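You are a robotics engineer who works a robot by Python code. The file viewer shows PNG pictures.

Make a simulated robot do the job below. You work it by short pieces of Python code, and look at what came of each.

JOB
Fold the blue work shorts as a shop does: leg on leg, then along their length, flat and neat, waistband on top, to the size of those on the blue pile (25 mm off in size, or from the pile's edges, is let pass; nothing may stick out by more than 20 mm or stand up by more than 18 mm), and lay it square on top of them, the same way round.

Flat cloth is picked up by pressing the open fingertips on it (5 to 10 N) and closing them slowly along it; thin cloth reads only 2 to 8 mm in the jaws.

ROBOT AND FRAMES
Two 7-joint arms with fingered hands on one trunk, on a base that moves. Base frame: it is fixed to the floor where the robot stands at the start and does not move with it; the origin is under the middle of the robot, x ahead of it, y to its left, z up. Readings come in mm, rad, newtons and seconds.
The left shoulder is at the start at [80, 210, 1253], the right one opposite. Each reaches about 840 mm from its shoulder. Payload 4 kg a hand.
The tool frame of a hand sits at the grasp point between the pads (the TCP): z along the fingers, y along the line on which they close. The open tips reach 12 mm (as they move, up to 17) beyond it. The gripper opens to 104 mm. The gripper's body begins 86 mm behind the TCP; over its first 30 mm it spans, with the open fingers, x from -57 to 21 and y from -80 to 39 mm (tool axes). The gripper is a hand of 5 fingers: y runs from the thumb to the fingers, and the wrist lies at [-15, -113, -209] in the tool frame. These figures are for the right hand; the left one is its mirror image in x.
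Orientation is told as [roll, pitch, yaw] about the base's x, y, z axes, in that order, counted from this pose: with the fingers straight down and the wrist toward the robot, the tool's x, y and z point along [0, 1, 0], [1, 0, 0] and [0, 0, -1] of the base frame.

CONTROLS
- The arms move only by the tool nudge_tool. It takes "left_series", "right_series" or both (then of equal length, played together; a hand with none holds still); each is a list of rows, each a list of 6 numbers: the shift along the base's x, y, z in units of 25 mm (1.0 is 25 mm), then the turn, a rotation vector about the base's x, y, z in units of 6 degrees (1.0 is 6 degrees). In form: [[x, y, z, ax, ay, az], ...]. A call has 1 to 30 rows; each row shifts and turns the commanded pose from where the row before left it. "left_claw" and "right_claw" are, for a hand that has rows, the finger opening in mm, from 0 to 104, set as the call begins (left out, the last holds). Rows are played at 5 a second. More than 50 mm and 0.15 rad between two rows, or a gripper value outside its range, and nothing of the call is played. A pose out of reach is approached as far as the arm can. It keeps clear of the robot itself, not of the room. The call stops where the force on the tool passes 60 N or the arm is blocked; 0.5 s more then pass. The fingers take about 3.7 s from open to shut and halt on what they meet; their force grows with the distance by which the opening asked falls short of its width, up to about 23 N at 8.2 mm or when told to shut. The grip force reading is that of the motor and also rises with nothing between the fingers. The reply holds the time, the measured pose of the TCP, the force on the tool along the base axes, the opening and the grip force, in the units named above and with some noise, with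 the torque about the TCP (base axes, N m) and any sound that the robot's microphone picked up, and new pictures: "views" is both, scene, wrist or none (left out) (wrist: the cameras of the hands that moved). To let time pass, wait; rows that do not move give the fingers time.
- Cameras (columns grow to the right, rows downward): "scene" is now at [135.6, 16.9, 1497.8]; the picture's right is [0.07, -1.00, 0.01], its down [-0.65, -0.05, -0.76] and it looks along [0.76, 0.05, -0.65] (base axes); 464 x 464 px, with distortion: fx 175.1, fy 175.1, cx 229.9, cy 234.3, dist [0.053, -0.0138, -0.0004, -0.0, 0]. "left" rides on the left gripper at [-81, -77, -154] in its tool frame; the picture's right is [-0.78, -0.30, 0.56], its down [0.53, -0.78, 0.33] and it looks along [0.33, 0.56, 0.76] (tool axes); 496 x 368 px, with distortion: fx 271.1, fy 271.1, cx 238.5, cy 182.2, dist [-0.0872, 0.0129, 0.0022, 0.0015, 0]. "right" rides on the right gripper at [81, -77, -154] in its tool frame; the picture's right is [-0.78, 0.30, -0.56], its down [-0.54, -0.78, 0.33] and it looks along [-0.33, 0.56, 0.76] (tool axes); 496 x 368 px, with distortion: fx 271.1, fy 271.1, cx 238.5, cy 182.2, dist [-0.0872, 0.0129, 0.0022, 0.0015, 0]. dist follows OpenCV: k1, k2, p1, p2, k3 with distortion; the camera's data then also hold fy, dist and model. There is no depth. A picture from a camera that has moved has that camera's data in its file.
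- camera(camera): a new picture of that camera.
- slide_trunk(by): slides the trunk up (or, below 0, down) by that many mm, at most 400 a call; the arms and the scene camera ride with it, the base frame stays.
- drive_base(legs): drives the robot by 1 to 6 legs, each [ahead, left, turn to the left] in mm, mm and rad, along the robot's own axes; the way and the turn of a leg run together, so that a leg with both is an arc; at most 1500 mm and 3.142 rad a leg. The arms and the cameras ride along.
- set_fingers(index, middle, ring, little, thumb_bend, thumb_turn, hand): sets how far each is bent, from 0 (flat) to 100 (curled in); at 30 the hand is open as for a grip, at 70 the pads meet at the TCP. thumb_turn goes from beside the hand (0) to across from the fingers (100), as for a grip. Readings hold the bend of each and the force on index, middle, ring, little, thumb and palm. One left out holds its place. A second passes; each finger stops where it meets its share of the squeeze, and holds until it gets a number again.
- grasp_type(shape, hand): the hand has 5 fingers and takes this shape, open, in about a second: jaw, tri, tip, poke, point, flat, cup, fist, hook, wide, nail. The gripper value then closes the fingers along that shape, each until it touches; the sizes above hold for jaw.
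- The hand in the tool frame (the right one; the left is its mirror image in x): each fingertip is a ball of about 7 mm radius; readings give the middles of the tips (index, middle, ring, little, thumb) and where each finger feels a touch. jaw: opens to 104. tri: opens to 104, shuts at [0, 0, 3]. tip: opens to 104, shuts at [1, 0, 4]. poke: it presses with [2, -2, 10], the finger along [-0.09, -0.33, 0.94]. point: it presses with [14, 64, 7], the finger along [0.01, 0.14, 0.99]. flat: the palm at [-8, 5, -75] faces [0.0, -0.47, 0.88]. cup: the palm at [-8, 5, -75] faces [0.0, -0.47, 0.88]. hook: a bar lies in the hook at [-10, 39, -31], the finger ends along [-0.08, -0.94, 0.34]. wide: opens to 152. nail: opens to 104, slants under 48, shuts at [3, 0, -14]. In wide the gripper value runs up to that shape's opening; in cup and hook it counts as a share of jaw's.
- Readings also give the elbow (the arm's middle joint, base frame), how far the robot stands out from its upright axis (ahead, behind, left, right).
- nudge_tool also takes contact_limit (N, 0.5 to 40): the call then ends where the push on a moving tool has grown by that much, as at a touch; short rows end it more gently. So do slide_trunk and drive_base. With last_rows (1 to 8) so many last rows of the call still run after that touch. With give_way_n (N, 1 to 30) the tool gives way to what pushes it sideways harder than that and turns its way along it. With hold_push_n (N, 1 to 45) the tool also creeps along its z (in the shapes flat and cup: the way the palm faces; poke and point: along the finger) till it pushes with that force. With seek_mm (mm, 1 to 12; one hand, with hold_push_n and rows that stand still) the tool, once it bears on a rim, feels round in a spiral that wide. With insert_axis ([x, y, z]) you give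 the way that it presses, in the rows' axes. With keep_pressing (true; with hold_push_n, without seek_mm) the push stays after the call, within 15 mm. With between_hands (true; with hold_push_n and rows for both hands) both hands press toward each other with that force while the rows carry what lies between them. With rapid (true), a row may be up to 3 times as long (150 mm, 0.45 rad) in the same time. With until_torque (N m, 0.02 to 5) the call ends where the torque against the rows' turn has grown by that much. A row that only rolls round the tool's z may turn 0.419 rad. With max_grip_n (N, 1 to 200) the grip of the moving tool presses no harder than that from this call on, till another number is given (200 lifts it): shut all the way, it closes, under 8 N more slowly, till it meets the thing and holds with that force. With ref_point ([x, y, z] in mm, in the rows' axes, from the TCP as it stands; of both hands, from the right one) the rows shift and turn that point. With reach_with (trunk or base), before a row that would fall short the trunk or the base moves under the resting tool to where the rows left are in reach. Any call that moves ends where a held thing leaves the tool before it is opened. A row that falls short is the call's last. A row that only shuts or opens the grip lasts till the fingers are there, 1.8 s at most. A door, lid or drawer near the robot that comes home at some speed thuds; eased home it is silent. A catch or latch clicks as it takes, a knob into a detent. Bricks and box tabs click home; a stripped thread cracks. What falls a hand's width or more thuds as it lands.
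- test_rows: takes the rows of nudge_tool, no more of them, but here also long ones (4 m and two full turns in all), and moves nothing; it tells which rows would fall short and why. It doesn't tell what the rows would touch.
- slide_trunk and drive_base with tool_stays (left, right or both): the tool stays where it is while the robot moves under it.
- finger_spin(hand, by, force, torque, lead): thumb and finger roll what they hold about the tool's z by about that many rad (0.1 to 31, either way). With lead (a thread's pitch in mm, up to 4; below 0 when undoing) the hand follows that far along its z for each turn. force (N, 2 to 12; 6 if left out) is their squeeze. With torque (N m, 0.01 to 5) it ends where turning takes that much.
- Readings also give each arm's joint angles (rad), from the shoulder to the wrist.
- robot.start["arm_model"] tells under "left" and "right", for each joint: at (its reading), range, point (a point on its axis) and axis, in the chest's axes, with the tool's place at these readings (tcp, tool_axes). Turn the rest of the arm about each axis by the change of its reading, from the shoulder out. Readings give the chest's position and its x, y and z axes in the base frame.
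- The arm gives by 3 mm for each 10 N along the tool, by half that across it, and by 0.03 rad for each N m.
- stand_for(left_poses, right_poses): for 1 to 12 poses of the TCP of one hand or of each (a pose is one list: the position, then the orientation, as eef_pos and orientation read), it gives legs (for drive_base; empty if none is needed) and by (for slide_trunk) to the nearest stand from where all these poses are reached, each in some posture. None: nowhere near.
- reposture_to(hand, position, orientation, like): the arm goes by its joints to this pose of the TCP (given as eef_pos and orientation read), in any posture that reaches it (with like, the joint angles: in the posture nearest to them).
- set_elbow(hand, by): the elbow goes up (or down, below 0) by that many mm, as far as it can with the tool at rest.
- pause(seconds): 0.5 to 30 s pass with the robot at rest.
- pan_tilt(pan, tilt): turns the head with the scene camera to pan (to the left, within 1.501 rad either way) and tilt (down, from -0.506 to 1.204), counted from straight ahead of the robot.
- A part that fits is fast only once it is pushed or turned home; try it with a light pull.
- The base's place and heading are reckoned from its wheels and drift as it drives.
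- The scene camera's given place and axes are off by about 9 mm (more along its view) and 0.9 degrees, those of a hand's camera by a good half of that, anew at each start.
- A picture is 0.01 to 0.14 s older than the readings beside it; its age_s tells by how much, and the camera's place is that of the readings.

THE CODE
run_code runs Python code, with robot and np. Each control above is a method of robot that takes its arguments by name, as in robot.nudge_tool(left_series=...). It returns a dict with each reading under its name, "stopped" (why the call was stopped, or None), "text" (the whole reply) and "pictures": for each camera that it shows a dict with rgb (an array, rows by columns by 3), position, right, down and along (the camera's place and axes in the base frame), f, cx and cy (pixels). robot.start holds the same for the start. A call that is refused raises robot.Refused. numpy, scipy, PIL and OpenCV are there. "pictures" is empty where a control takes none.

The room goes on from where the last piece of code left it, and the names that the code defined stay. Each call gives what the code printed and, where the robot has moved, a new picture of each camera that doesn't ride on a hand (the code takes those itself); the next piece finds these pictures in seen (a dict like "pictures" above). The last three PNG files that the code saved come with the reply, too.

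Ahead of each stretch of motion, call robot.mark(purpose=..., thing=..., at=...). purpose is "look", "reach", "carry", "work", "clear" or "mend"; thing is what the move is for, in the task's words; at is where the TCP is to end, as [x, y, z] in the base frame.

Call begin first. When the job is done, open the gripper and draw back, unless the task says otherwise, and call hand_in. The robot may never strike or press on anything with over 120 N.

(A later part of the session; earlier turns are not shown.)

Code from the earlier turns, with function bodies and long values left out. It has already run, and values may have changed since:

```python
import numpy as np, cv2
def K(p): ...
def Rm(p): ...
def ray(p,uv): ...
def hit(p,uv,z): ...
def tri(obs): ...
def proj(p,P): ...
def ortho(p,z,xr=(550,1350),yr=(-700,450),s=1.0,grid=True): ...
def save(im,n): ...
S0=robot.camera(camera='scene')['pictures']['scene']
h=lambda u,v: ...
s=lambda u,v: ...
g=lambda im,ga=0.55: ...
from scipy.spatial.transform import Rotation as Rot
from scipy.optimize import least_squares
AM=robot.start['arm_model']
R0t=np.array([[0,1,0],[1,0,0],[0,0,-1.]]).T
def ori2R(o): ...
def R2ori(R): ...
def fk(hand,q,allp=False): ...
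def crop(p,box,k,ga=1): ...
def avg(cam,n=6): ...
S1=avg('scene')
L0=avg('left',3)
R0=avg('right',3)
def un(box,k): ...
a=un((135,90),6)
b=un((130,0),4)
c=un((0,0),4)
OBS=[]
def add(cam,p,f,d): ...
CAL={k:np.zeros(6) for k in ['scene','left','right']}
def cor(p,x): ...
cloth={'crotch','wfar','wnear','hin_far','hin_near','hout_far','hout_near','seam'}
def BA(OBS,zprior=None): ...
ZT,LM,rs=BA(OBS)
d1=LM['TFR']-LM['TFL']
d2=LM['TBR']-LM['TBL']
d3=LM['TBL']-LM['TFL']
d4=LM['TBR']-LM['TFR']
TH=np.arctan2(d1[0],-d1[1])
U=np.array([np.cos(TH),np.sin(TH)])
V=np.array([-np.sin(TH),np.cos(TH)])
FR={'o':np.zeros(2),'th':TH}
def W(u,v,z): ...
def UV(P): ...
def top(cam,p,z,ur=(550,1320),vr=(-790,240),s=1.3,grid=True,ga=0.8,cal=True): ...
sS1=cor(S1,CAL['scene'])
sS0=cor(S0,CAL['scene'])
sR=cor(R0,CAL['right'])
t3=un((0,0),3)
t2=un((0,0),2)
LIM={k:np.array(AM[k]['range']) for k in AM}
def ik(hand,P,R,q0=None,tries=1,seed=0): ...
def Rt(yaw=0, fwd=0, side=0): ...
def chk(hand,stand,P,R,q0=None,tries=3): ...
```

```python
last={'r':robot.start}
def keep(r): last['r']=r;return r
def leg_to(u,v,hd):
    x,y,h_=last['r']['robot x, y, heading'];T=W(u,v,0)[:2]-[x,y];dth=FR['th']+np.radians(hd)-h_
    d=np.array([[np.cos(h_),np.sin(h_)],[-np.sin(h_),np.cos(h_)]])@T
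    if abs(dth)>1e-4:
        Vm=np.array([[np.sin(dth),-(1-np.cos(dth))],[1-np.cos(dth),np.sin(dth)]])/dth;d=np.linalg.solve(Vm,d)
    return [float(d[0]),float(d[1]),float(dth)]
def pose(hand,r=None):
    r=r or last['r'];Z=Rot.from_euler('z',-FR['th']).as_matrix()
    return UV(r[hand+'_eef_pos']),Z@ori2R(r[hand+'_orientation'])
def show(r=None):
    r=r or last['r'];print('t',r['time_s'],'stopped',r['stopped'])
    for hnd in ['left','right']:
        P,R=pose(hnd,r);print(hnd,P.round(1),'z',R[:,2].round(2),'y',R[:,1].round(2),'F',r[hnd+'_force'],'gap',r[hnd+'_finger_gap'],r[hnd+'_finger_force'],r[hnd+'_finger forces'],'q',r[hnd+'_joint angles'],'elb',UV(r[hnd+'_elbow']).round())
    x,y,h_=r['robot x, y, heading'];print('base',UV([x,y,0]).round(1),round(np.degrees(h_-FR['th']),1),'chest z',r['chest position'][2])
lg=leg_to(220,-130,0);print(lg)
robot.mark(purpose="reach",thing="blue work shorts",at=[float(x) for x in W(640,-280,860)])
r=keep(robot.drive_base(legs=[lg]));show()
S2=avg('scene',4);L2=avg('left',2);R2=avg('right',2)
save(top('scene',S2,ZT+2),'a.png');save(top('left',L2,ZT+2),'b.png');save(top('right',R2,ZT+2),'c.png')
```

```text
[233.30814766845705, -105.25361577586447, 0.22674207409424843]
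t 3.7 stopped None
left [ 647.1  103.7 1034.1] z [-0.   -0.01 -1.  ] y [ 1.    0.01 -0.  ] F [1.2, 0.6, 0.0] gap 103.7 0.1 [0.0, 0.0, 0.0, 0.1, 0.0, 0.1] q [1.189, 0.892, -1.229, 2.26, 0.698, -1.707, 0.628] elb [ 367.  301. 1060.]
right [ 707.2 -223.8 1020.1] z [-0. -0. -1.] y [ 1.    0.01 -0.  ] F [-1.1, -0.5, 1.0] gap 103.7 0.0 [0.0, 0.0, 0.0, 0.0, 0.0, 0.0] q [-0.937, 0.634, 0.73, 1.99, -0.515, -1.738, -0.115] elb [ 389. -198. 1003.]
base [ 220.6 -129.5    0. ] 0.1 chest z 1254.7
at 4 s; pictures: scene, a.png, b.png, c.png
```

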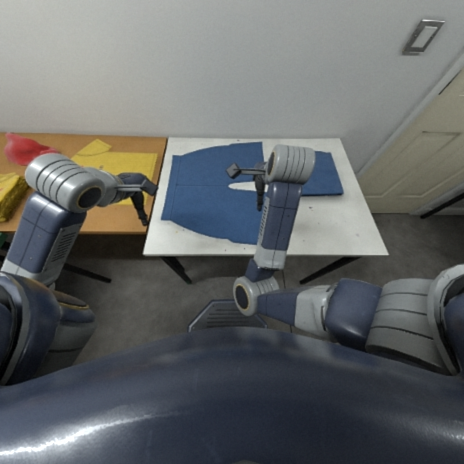

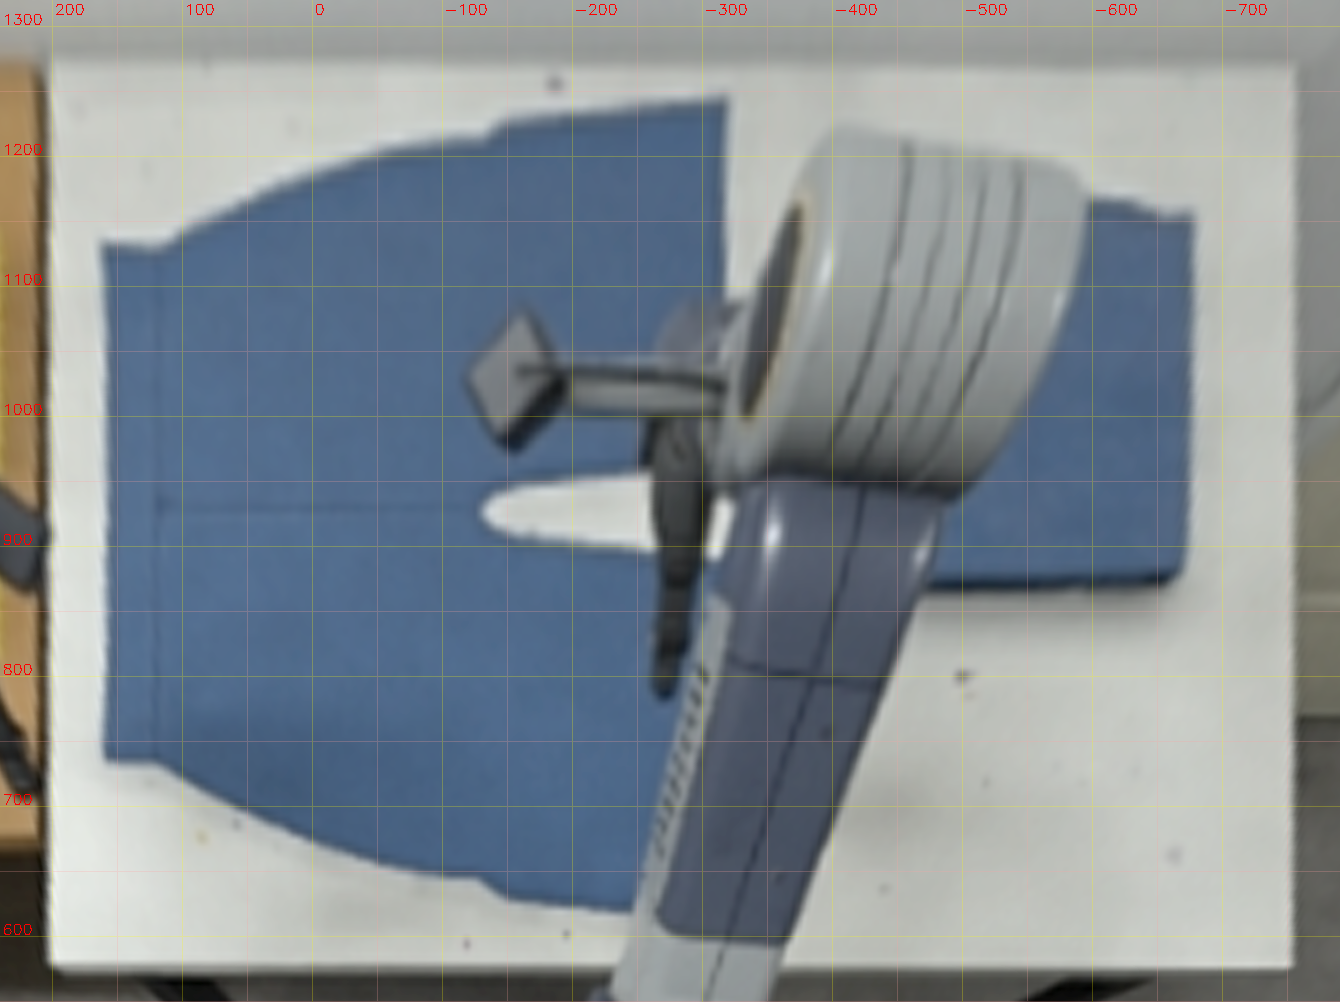

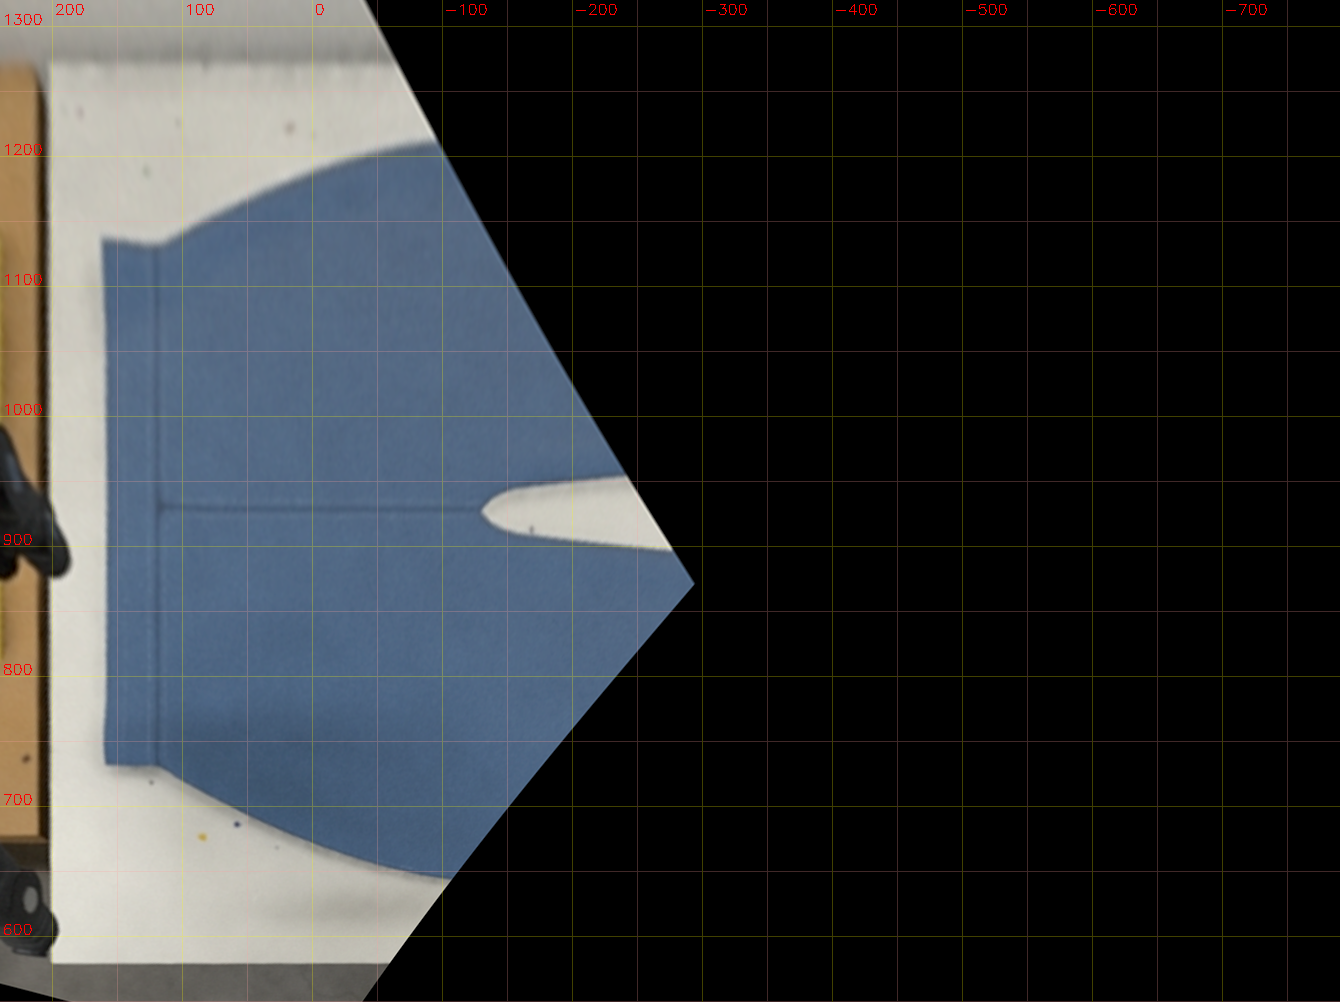

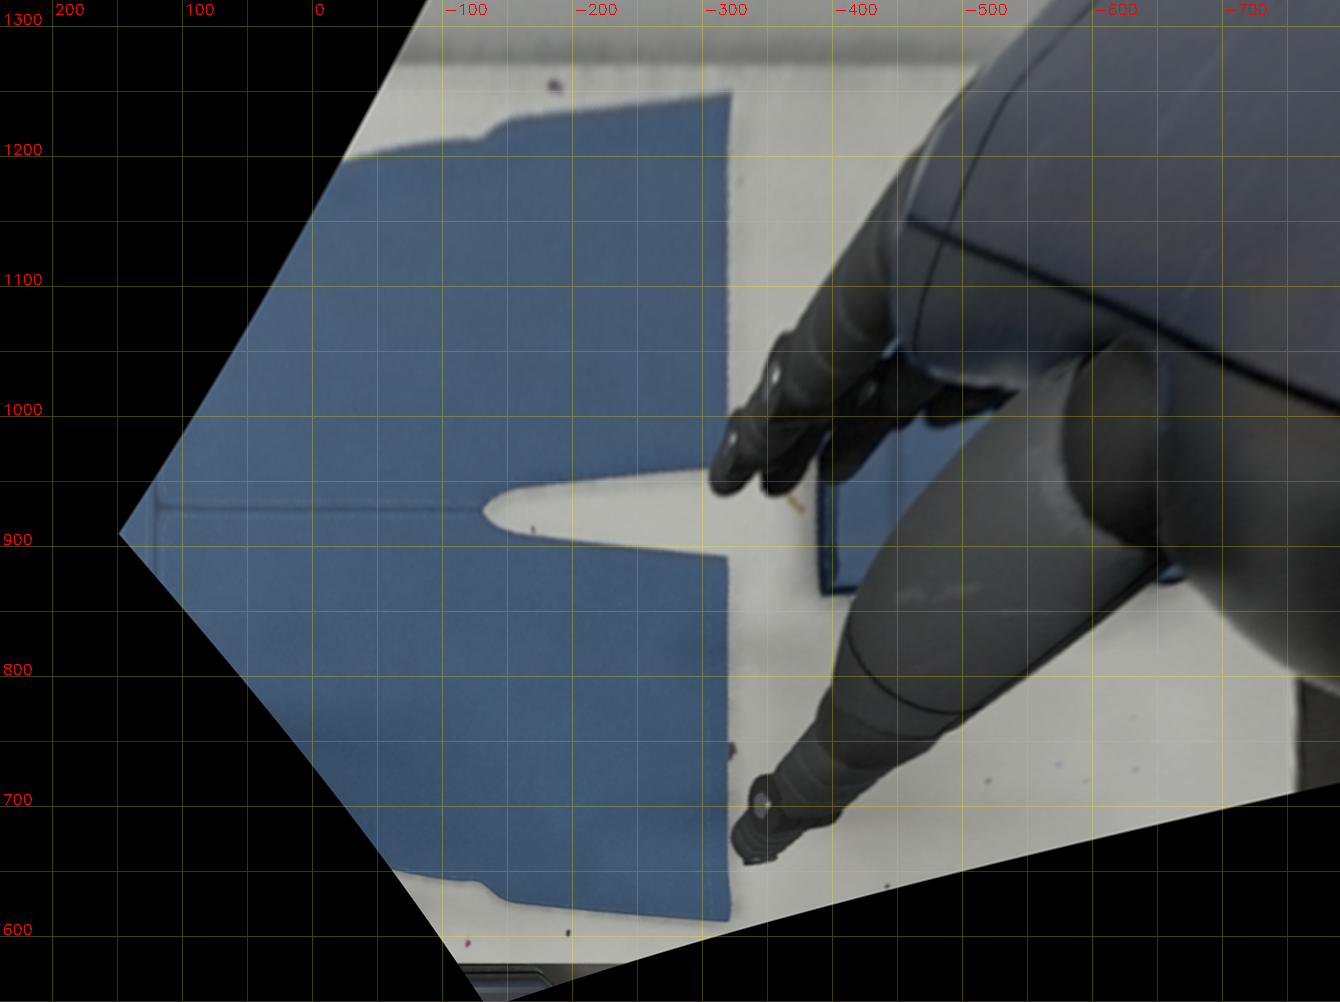

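```python
from scipy.spatial.transform import Slerp
from scipy.interpolate import PchipInterpolator
def rows_from(hand,Ps,Rs,P0=None,R0_=None):
    Z=Rot.from_euler('z',FR['th']).as_matrix()
    if P0 is None: P0,R0_=pose(hand)
    out=[]
    for P,R in zip(Ps,Rs):
        out.append([float(x) for x in np.r_[Z@(np.array(P)-P0)/25,Z@Rot.from_matrix(R@R0_.T).as_rotvec()/np.radians(6)]]);P0,R0_=np.array(P,float),R
    return out
def path(hand,wps,n,ease=True,ts=None):
    P0,R0_=pose(hand);Ps=np.array([P0]+[w[0] for w in wps],float);Rs=[R0_]
    for w in wps: Rs.append(w[1] if w[1] is not None else Rs[-1])
    if ts is None:
        d=[np.linalg.norm(Ps[i+1]-Ps[i])+150*Rot.from_matrix(Rs[i+1]@Rs[i].T).magnitude()+1e-3 for i in range(len(wps))];ts=np.r_[0,np.cumsum(d)]/sum(d)
    t=np.arange(1,n+1)/n
    if ease: t=0.4*t+0.6*(0.5-0.5*np.cos(np.pi*t))
    t=np.clip(t,0,ts[-1])
    Pi=PchipInterpolator(ts,Ps)(t);Ri=Slerp(ts,Rot.from_matrix(np.array(Rs)))(t).as_matrix()
    return rows_from(hand,Pi,Ri)
def go(left=None,right=None,n=10,hold=0,test=False,ease=True,ts=None,**kw):
    A={}
    if left: A['left_series']=path('left',left,n,ease,ts)+[[0.]*6]*hold
    if right: A['right_series']=path('right',right,n,ease,ts)+[[0.]*6]*hold
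    if test: print(robot.test_rows(**A)['text']);return
    r=keep(robot.nudge_tool(**A,**kw));show();return r
def at(u,v,z): return [round(float(x),1) for x in W(u,v,z)]
def look(z=None,ur=(550,1320),vr=(-790,240),s=1.3,n=3):
    global SS,LL,RR
    SS=avg('scene',n);LL=avg('left',2);RR=avg('right',2)
    save(top('scene',SS,z or ZT+3,ur,vr,s),'a.png')
    save(cv2.resize(g(LL['rgb'],.7),None,fx=2.2,fy=2.2,interpolation=cv2.INTER_CUBIC),'b.png');save(cv2.resize(g(RR['rgb'],.7),None,fx=2.2,fy=2.2,interpolation=cv2.INTER_CUBIC),'c.png')
A=dict(left=[((771,128,845),Rt())],right=[((653,-285,845),Rt())],n=10)
go(**A,test=True)
robot.mark(purpose="reach",thing="blue work shorts",at=at(653,-285,822))
r=go(**A,left_claw=54,right_claw=54)
print(r['left_fingertips'],r['right_fingertips'],r['right_bend'])
look()
```

```text
every row is in reach
left fingertips at the last pose, as now bent (base frame): [[779.0, 301.0, 842.0], [776.0, 318.0, 841.0], [773.0, 335.0, 845.0], [767.0, 349.0, 864.0], [663.0, 281.0, 843.0]]
right fingertips at the last pose, as now bent (base frame): [[753.0, -116.0, 842.0], [758.0, -132.0, 841.0], [761.0, -149.0, 845.0], [763.0, -164.0, 864.0], [640.0, -147.0, 843.0]]
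t 6.6 stopped None
left [770.4 127.2 845.3] z [ 0.  0. -1.] y [1.   0.01 0.  ] F [-0.1, 0.2, 0.8] gap 53.0 0.0 [0.0, 0.0, 0.1, 0.0, 0.0, 0.0] q [1.094, 0.689, -1.436, 1.559, 0.426, -1.033, 0.428] elb [ 368.  258. 1020.]
right [ 650.9 -285.7  845.2] z [-0. -0. -1.] y [ 1.    0.01 -0.  ] F [-0.8, 0.8, 0.7] gap 53.0 0.0 [0.0, 0.0, 0.0, 0.0, 0.0, 0.0] q [-1.08, -0.197, 0.803, 1.969, -0.065, -1.206, 0.335] elb [ 255. -397.  962.]
base [ 220.6 -129.6    0. ] 0.1 chest z 1254.4
[[-5.6, 33.4, 3.3], [10.7, 34.3, 3.9], [26.7, 34.8, -0.5], [42.1, 37.0, -11.7], [0.3, -34.9, 2.4]] [[6.4, 34.3, 4.3], [-10.7, 33.7, 4.2], [-26.8, 35.3, -0.2], [-42.6, 36.7, -11.8], [-0.9, -35.3, 3.2]] [50.0, 49.0, 49.0, 50.0, 50.0, 100.0]
at 7 s; pictures: scene, a.png, b.png, c.png
```

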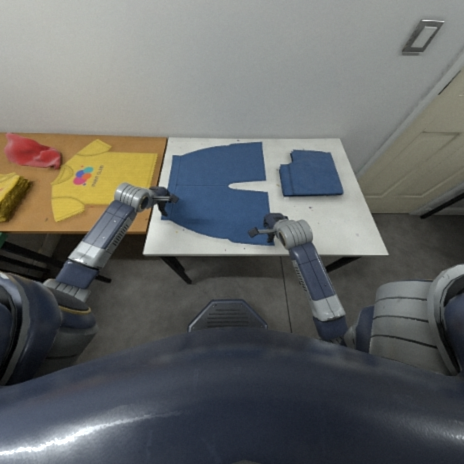

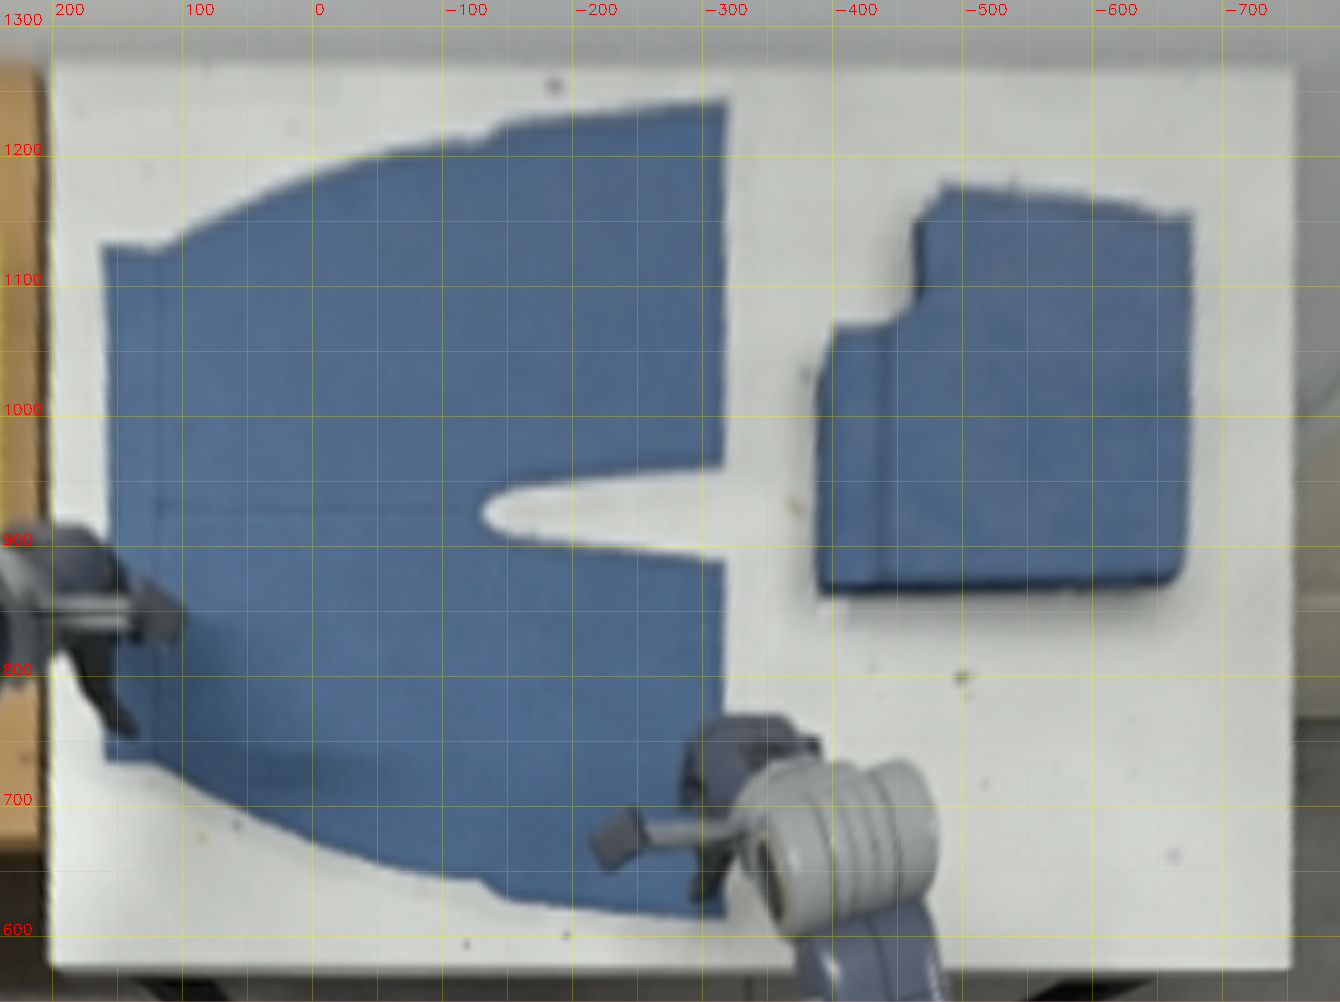

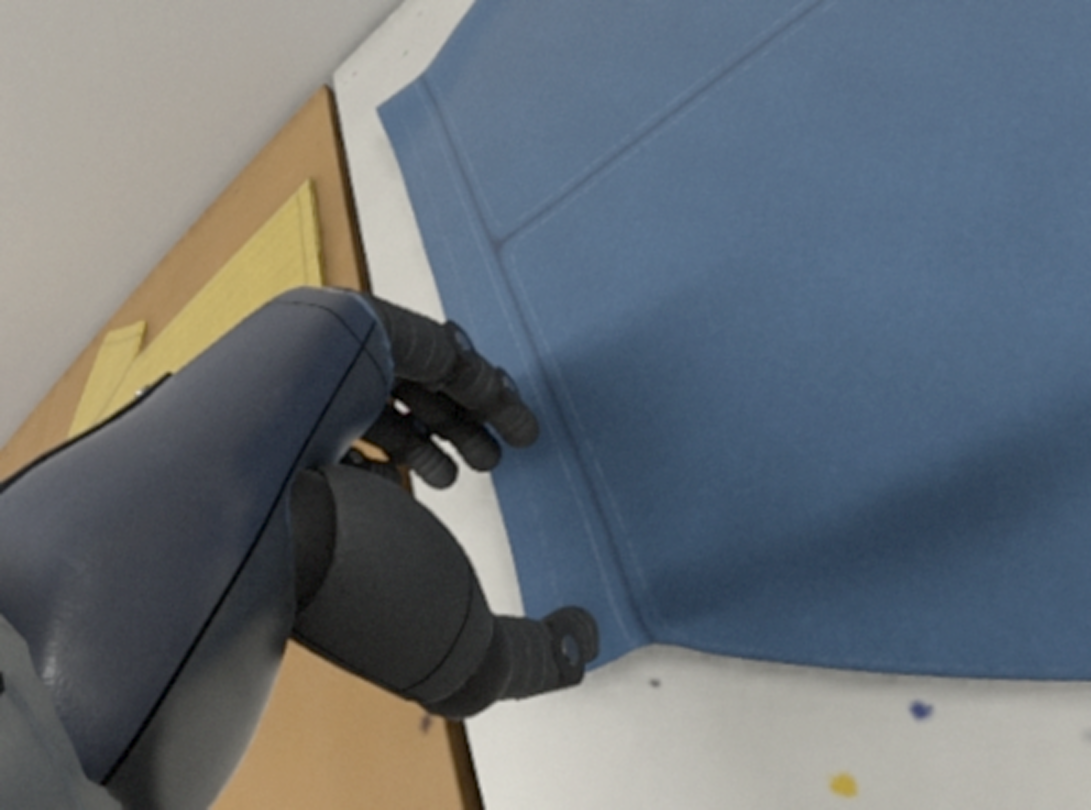

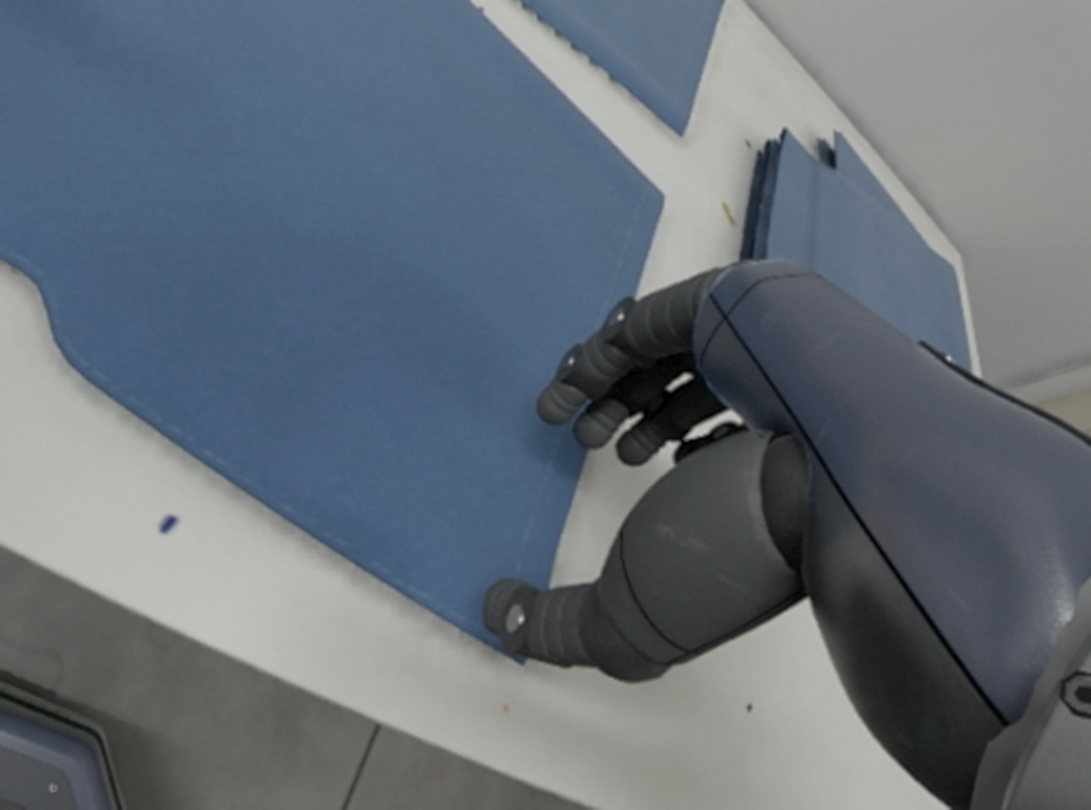

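```python
for cm,p,uv in [('left',LL,(652,643)),('right',RR,(525,662))]:
    print(UV(hit(cor(p,CAL[cm]),un((0,0),2.2)(*uv),ZT+2)).round(1))
r=go(left=[((773,127,826),Rt()),((773,127,810),None)],right=[((655,-285,826),Rt()),((655,-285,810),None)],n=9,contact_limit=5)
print(r['text'])
```

```text
[730.3 117.6 808.8]
[ 612.6 -321.   808.8]
t 9.2 stopped stopped in row 9 (left hand): the force on the tool changed by as much as was asked; the commanded pose now lies on the row's line, as far along as the tool got
left [773.3 126.7 814.7] z [ 0. -0. -1.] y [ 1. -0.  0.] F [0.8, 0.5, 1.7] gap 53.3 0.1 [0.0, 0.0, 0.0, 0.0, 0.1, 0.1] q [1.084, 0.646, -1.445, 1.47, 0.398, -0.941, 0.398] elb [ 365.  248. 1013.]
right [ 655.2 -284.7  813.5] z [ 0.01  0.   -1.  ] y [ 1. -0.  0.] F [-0.5, -0.6, 2.2] gap 53.5 0.0 [0.1, 0.0, 0.1, 0.0, 0.1, 0.0] q [-1.124, -0.234, 0.801, 1.869, -0.082, -1.086, 0.414] elb [ 254. -408.  966.]
base [ 220.6 -129.6    0. ] 0.1 chest z 1255.5
time_s: 9.2
left_eef_pos: [725.9, 295.1, 814.7]
left_orientation: [0.0, -0.005, 0.22]
left_force: [0.8, 0.5, 1.7]
left_moment: [-0.13, 0.19, 0.12]
left_finger_gap: 53.3
left_finger_force: 0.1
left_shape: jaw
left_bend: [50.0, 49.0, 49.0, 49.0, 50.0, 100.0]
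left_finger forces: [0.0, 0.0, 0.0, 0.0, 0.1, 0.1]
left_fingertips: [[-5.6, 33.4, 3.3], [10.7, 34.3, 3.9], [26.7, 34.8, -0.5], [42.1, 37.0, -11.7], [0.3, -34.9, 2.4]]
left_joint angles: [1.084, 0.646, -1.445, 1.47, 0.398, -0.941, 0.398]
left_elbow: [301.0, 323.0, 1013.0]
right_eef_pos: [702.0, -132.2, 813.5]
right_orientation: [0.002, -0.005, 0.222]
right_force: [-0.5, -0.6, 2.2]
right_moment: [-0.01, -0.14, -0.19]
right_finger_gap: 53.5
right_finger_force: 0.0
right_shape: jaw
right_bend: [49.0, 49.0, 49.0, 50.0, 50.0, 100.0]
right_finger forces: [0.1, 0.0, 0.1, 0.0, 0.1, 0.0]
right_fingertips: [[6.4, 34.3, 4.3], [-10.7, 33.7, 4.2], [-26.8, 35.3, -0.2], [-42.6, 36.7, -11.8], [0.0, -34.9, 3.0]]
right_joint angles: [-1.124, -0.234, 0.801, 1.869, -0.082, -1.086, 0.414]
right_elbow: [338.0, -342.0, 966.0]
left joints allow a turn about the tool's z of: [1.92, -2.443]
right joints allow a turn about the tool's z of: [3.316, -1.92]
trunk travel left (down, up): [-629.0, 211.0]
robot x, y, heading: [243.9, -77.4, 0.225]
stands out: [620.0, 270.0, 450.0, 340.0]
chest position: [259.4, -73.6, 1255.5]
chest axes: [[0.9739, 0.2266, -0.0123], [-0.2266, 0.974, -0.0003], [0.0119, 0.0031, 0.9999]]
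head pan, tilt: [0.0, 1.1]
stopped in row 9 (left hand): the force on the tool changed by as much as was asked; the commanded pose now lies on the row's line, as far along as the tool got
at 9 s; pictures: scene
```

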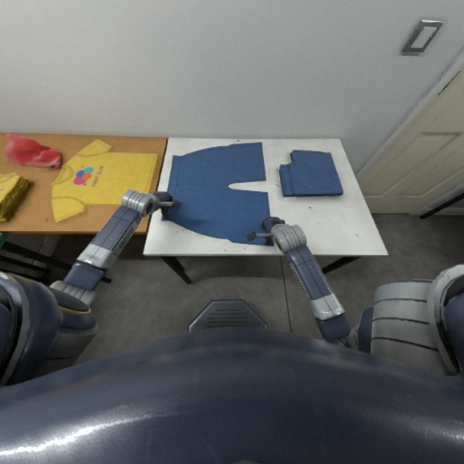

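```python
robot.mark(purpose="work",thing="blue work shorts",at=at(655,-285,812))
Z6=[[0.]*6]
r=keep(robot.nudge_tool(left_series=Z6*4,right_series=Z6*4,hold_push_n=7));show()
print(r['text'].split('\n')[-3:],r['left_fingertips'],r['right_fingertips'])
look()
```

```text
t 10.4 stopped None
left [773.2 126.6 813.9] z [ 0.01 -0.   -1.  ] y [ 1.   -0.    0.01] F [0.1, 0.2, 7.2] gap 53.8 0.1 [0.0, 0.0, 0.1, 0.0, 0.1, 0.1] q [1.084, 0.642, -1.445, 1.464, 0.396, -0.93, 0.394] elb [ 365.  247. 1013.]
right [ 655.2 -284.7  813.2] z [ 0.01  0.   -1.  ] y [ 1.   -0.    0.01] F [-0.1, -1.1, 7.9] gap 53.8 0.0 [0.0, 0.0, 0.0, 0.0, 0.0, 0.1] q [-1.122, -0.236, 0.798, 1.864, -0.086, -1.075, 0.417] elb [ 254. -408.  966.]
base [ 220.6 -129.6    0. ] 0.1 chest z 1255.7
['chest position: [258.1, -74.1, 1255.7]', 'chest axes: [[0.9739, 0.2266, -0.0111], [-0.2266, 0.974, -0.0001], [0.0108, 0.0027, 0.9999]]', 'head pan, tilt: [0.0, 1.1]'] [[-5.9, 33.5, 5.7], [10.7, 34.3, 3.9], [26.7, 34.8, -0.5], [42.1, 37.0, -11.7], [0.3, -34.9, 2.4]] [[6.4, 34.3, 4.3], [-10.7, 33.7, 4.2], [-26.8, 35.3, -0.2], [-42.6, 36.7, -11.8], [0.0, -34.9, 3.0]]
at 10 s; pictures: scene, a.png, b.png, c.png
```

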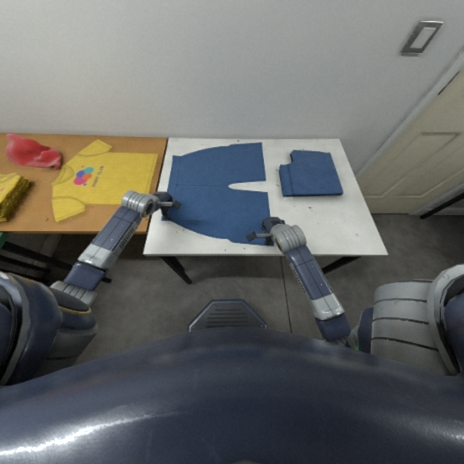

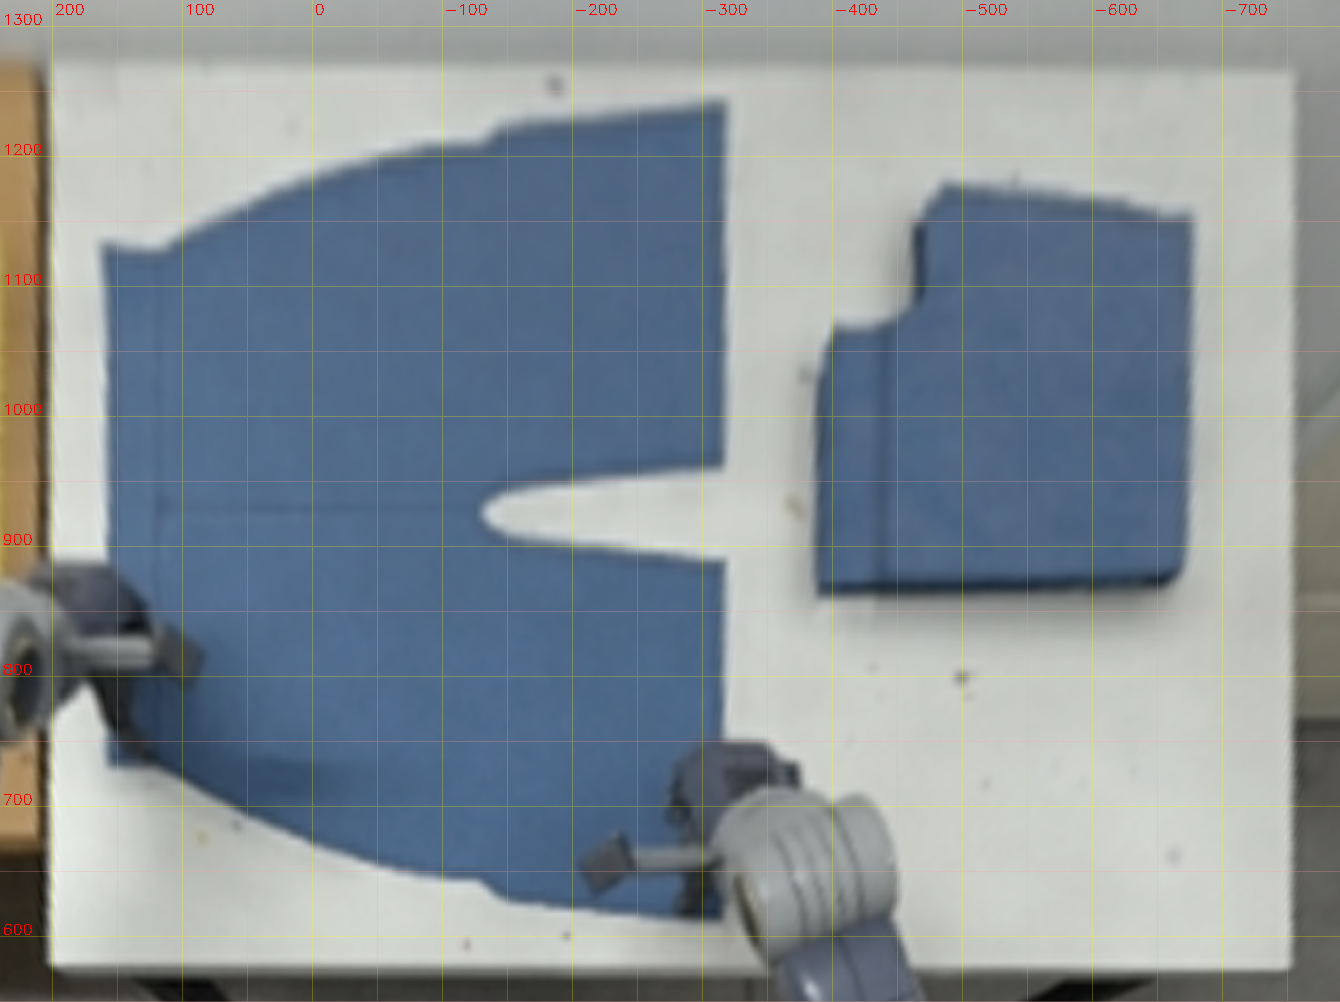

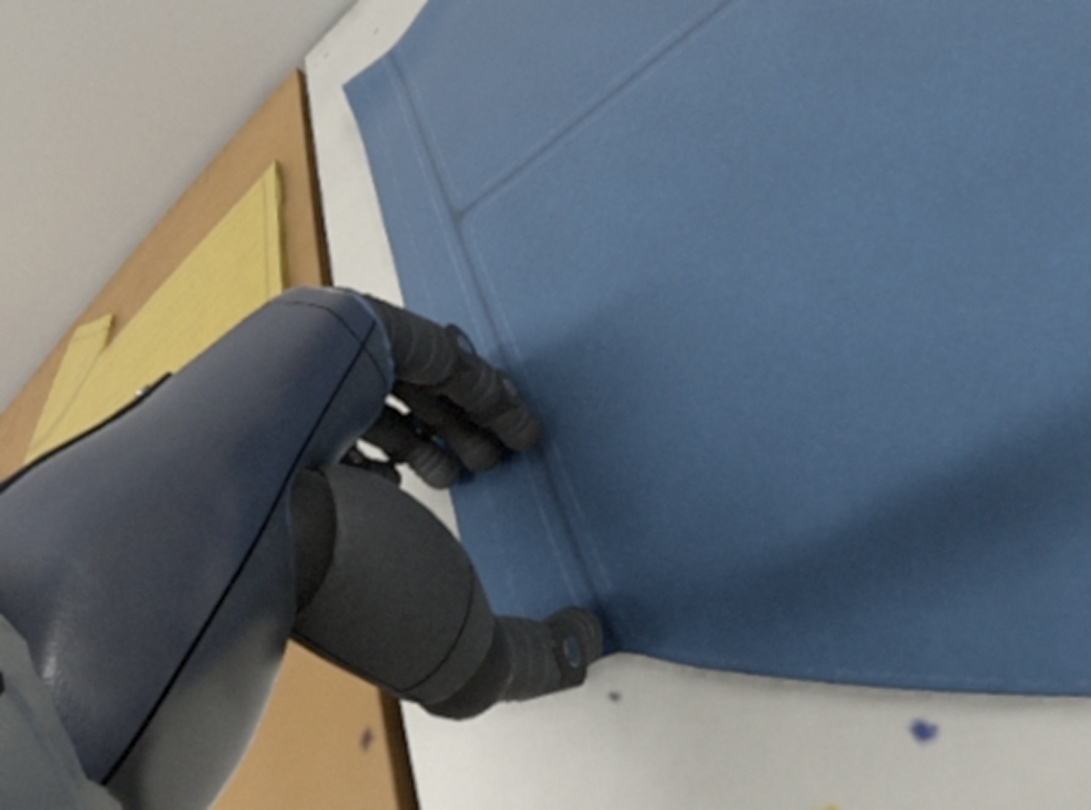

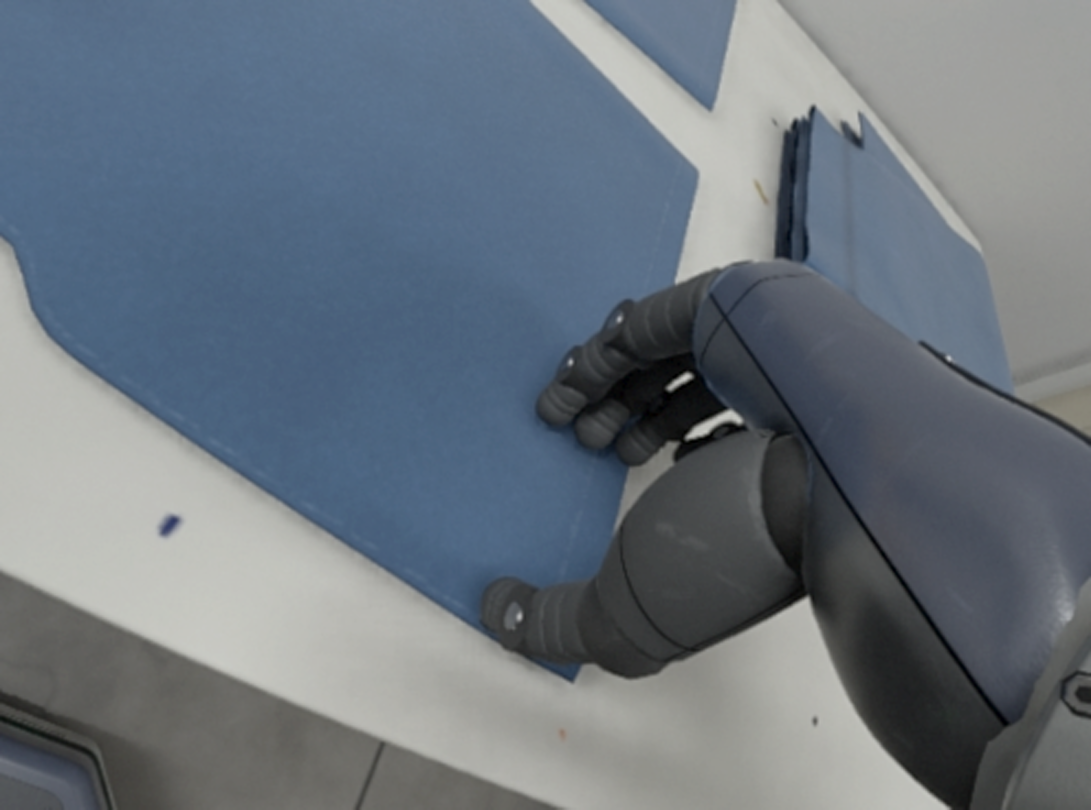

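```python
r=keep(robot.nudge_tool(left_series=Z6*12,right_series=Z6*12,left_claw=0,right_claw=0,hold_push_n=7));show()
print(r['left_fingertips'],r['right_fingertips'])
look()
```

```text
t 15.4 stopped None
left [773.1 127.  815.3] z [ 0. -0. -1.] y [ 1. -0.  0.] F [-0.6, -0.2, 8.0] gap 0.0 23.4 [0.0, 0.0, 0.1, 0.0, 0.0, 0.0] q [1.08, 0.646, -1.44, 1.468, 0.403, -0.942, 0.394] elb [ 366.  248. 1013.]
right [ 654.6 -284.6  814.5] z [ 0.01  0.   -1.  ] y [ 1.   -0.01  0.01] F [-0.9, -1.5, 6.7] gap 0.2 23.2 [0.0, 0.0, 0.0, 0.0, 0.0, 0.0] q [-1.119, -0.232, 0.798, 1.869, -0.084, -1.086, 0.417] elb [ 254. -407.  966.]
base [ 220.6 -129.6    0. ] 0.1 chest z 1255.7
[[-5.1, 6.4, 4.5], [10.0, 6.3, 5.5], [28.1, 2.1, 1.0], [43.1, 2.3, -11.2], [-0.7, -11.2, 5.0]] [[7.0, 8.3, 3.2], [-8.3, 3.1, 4.6], [-27.6, 0.8, -0.6], [-43.2, 3.2, -12.1], [3.3, -7.1, 2.1]]
at 15 s; pictures: scene, a.png, b.png, c.png
```

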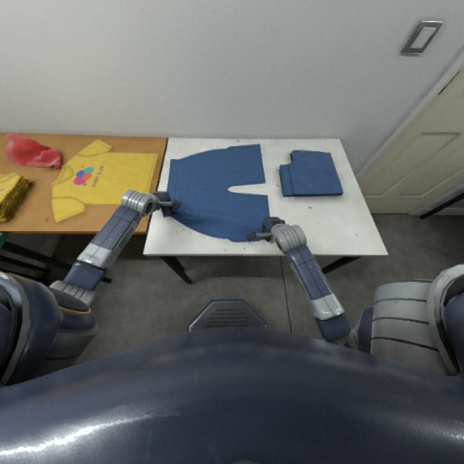

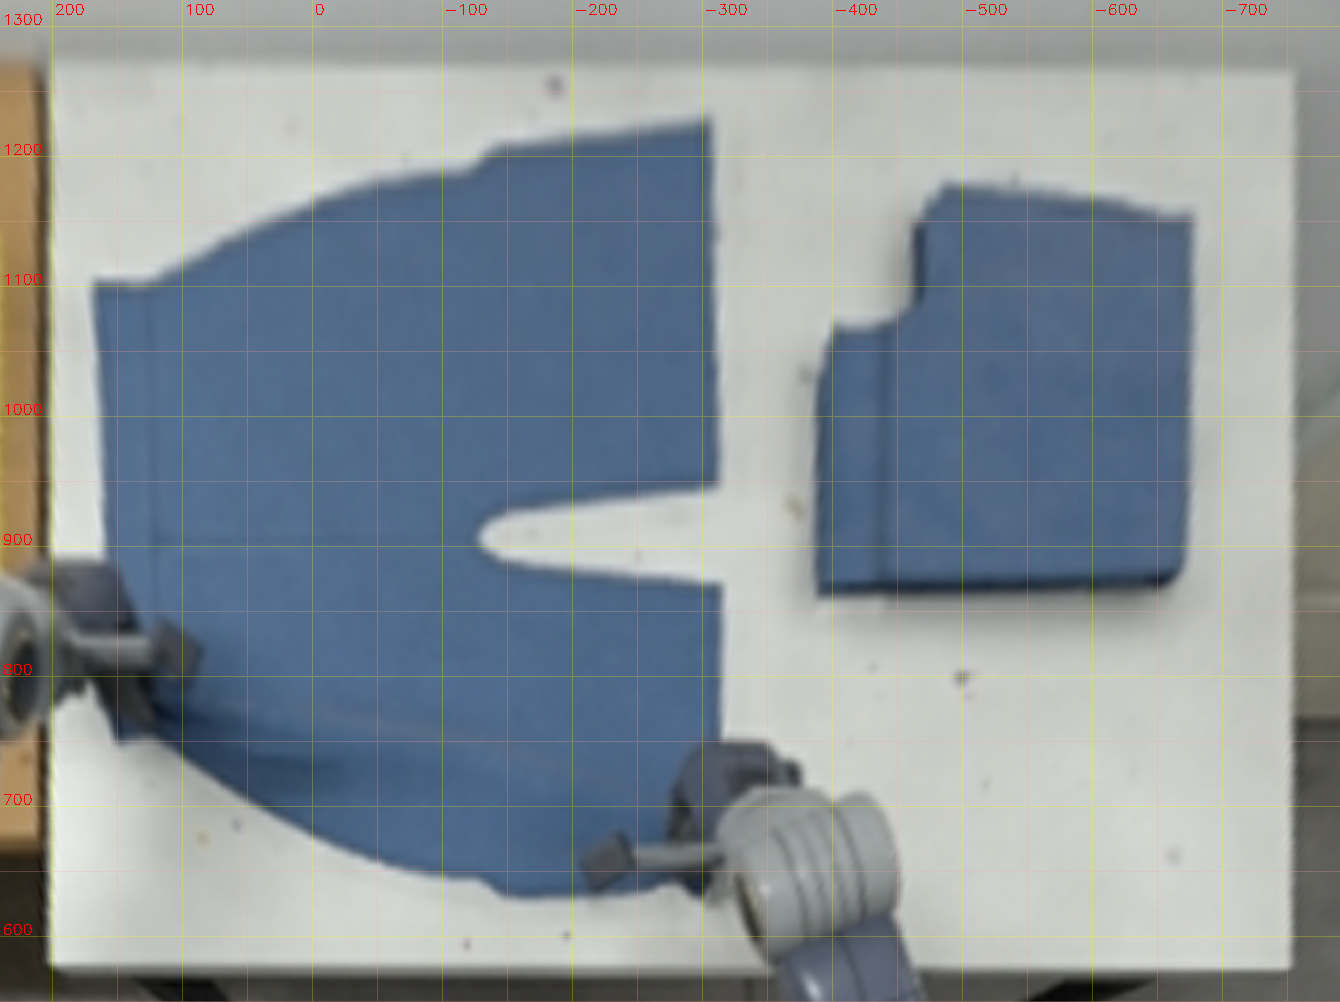

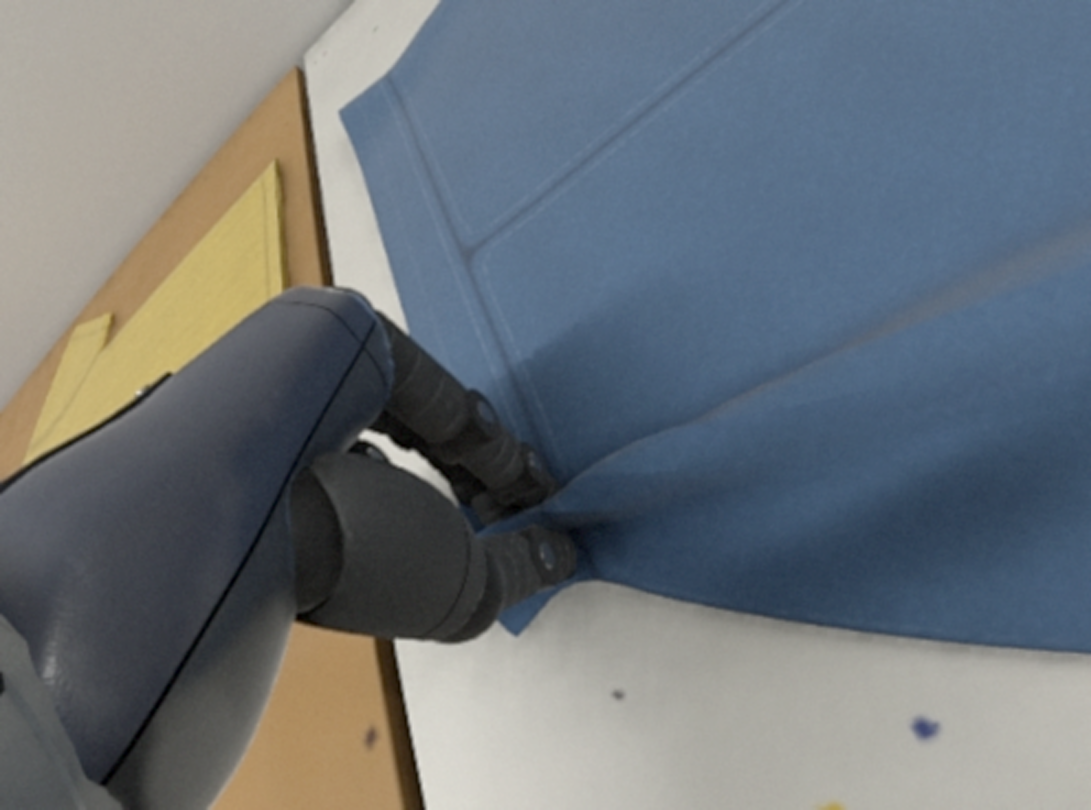

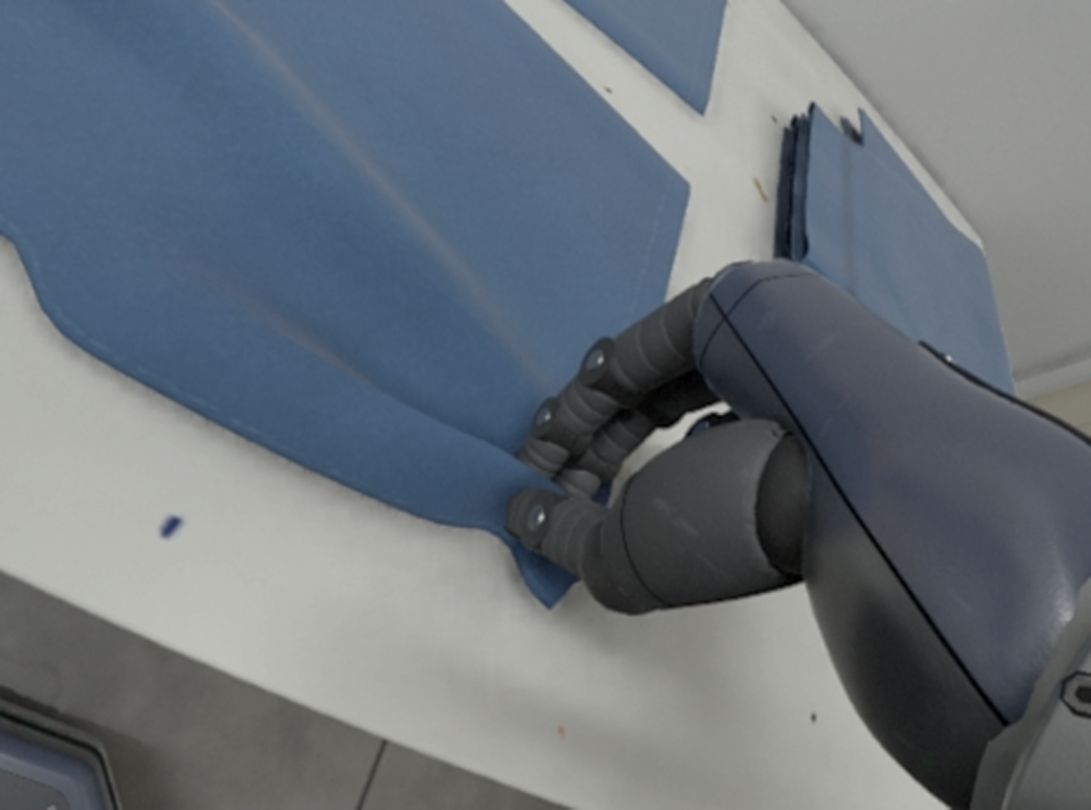

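```python
A=dict(left=[((755,127,835),None),((675,127,868),None)],right=[((640,-285,842),None),((565,-285,912),None)],n=14)
go(**A,test=True)
robot.mark(purpose="work",thing="blue work shorts",at=at(565,-285,912))
r=go(**A)
look()
```

```text
every row is in reach
left fingertips at the last pose, as now bent (base frame): [[635.0, 269.0, 859.0], [631.0, 284.0, 859.0], [623.0, 301.0, 863.0], [620.0, 315.0, 876.0], [617.0, 270.0, 860.0]]
right fingertips at the last pose, as now bent (base frame): [[621.0, -144.0, 906.0], [620.0, -160.0, 904.0], [621.0, -180.0, 909.0], [627.0, -194.0, 921.0], [607.0, -151.0, 907.0]]
t 18.7 stopped None
left [675.2 127.  865.3] z [-0. -0. -1.] y [ 1. -0. -0.] F [0.5, -0.7, 0.5] gap 0.0 23.3 [0.1, 0.0, 0.0, 0.0, 0.0, 0.0] q [1.602, 0.552, -1.758, 1.922, 0.351, -1.145, 0.326] elb [ 275.  240. 1000.]
right [ 566.  -285.3  909.9] z [ 0.  0. -1.] y [ 1.   -0.01  0.  ] F [0.0, 0.2, 0.8] gap 0.0 22.8 [0.0, 0.0, 0.0, 0.1, 0.0, 0.0] q [-1.08, -0.471, 0.606, 2.351, -0.099, -1.395, 0.607] elb [ 222. -467.  994.]
base [ 220.6 -129.6    0. ] 0.1 chest z 1254.9
at 19 s; pictures: scene, a.png, b.png, c.png
```

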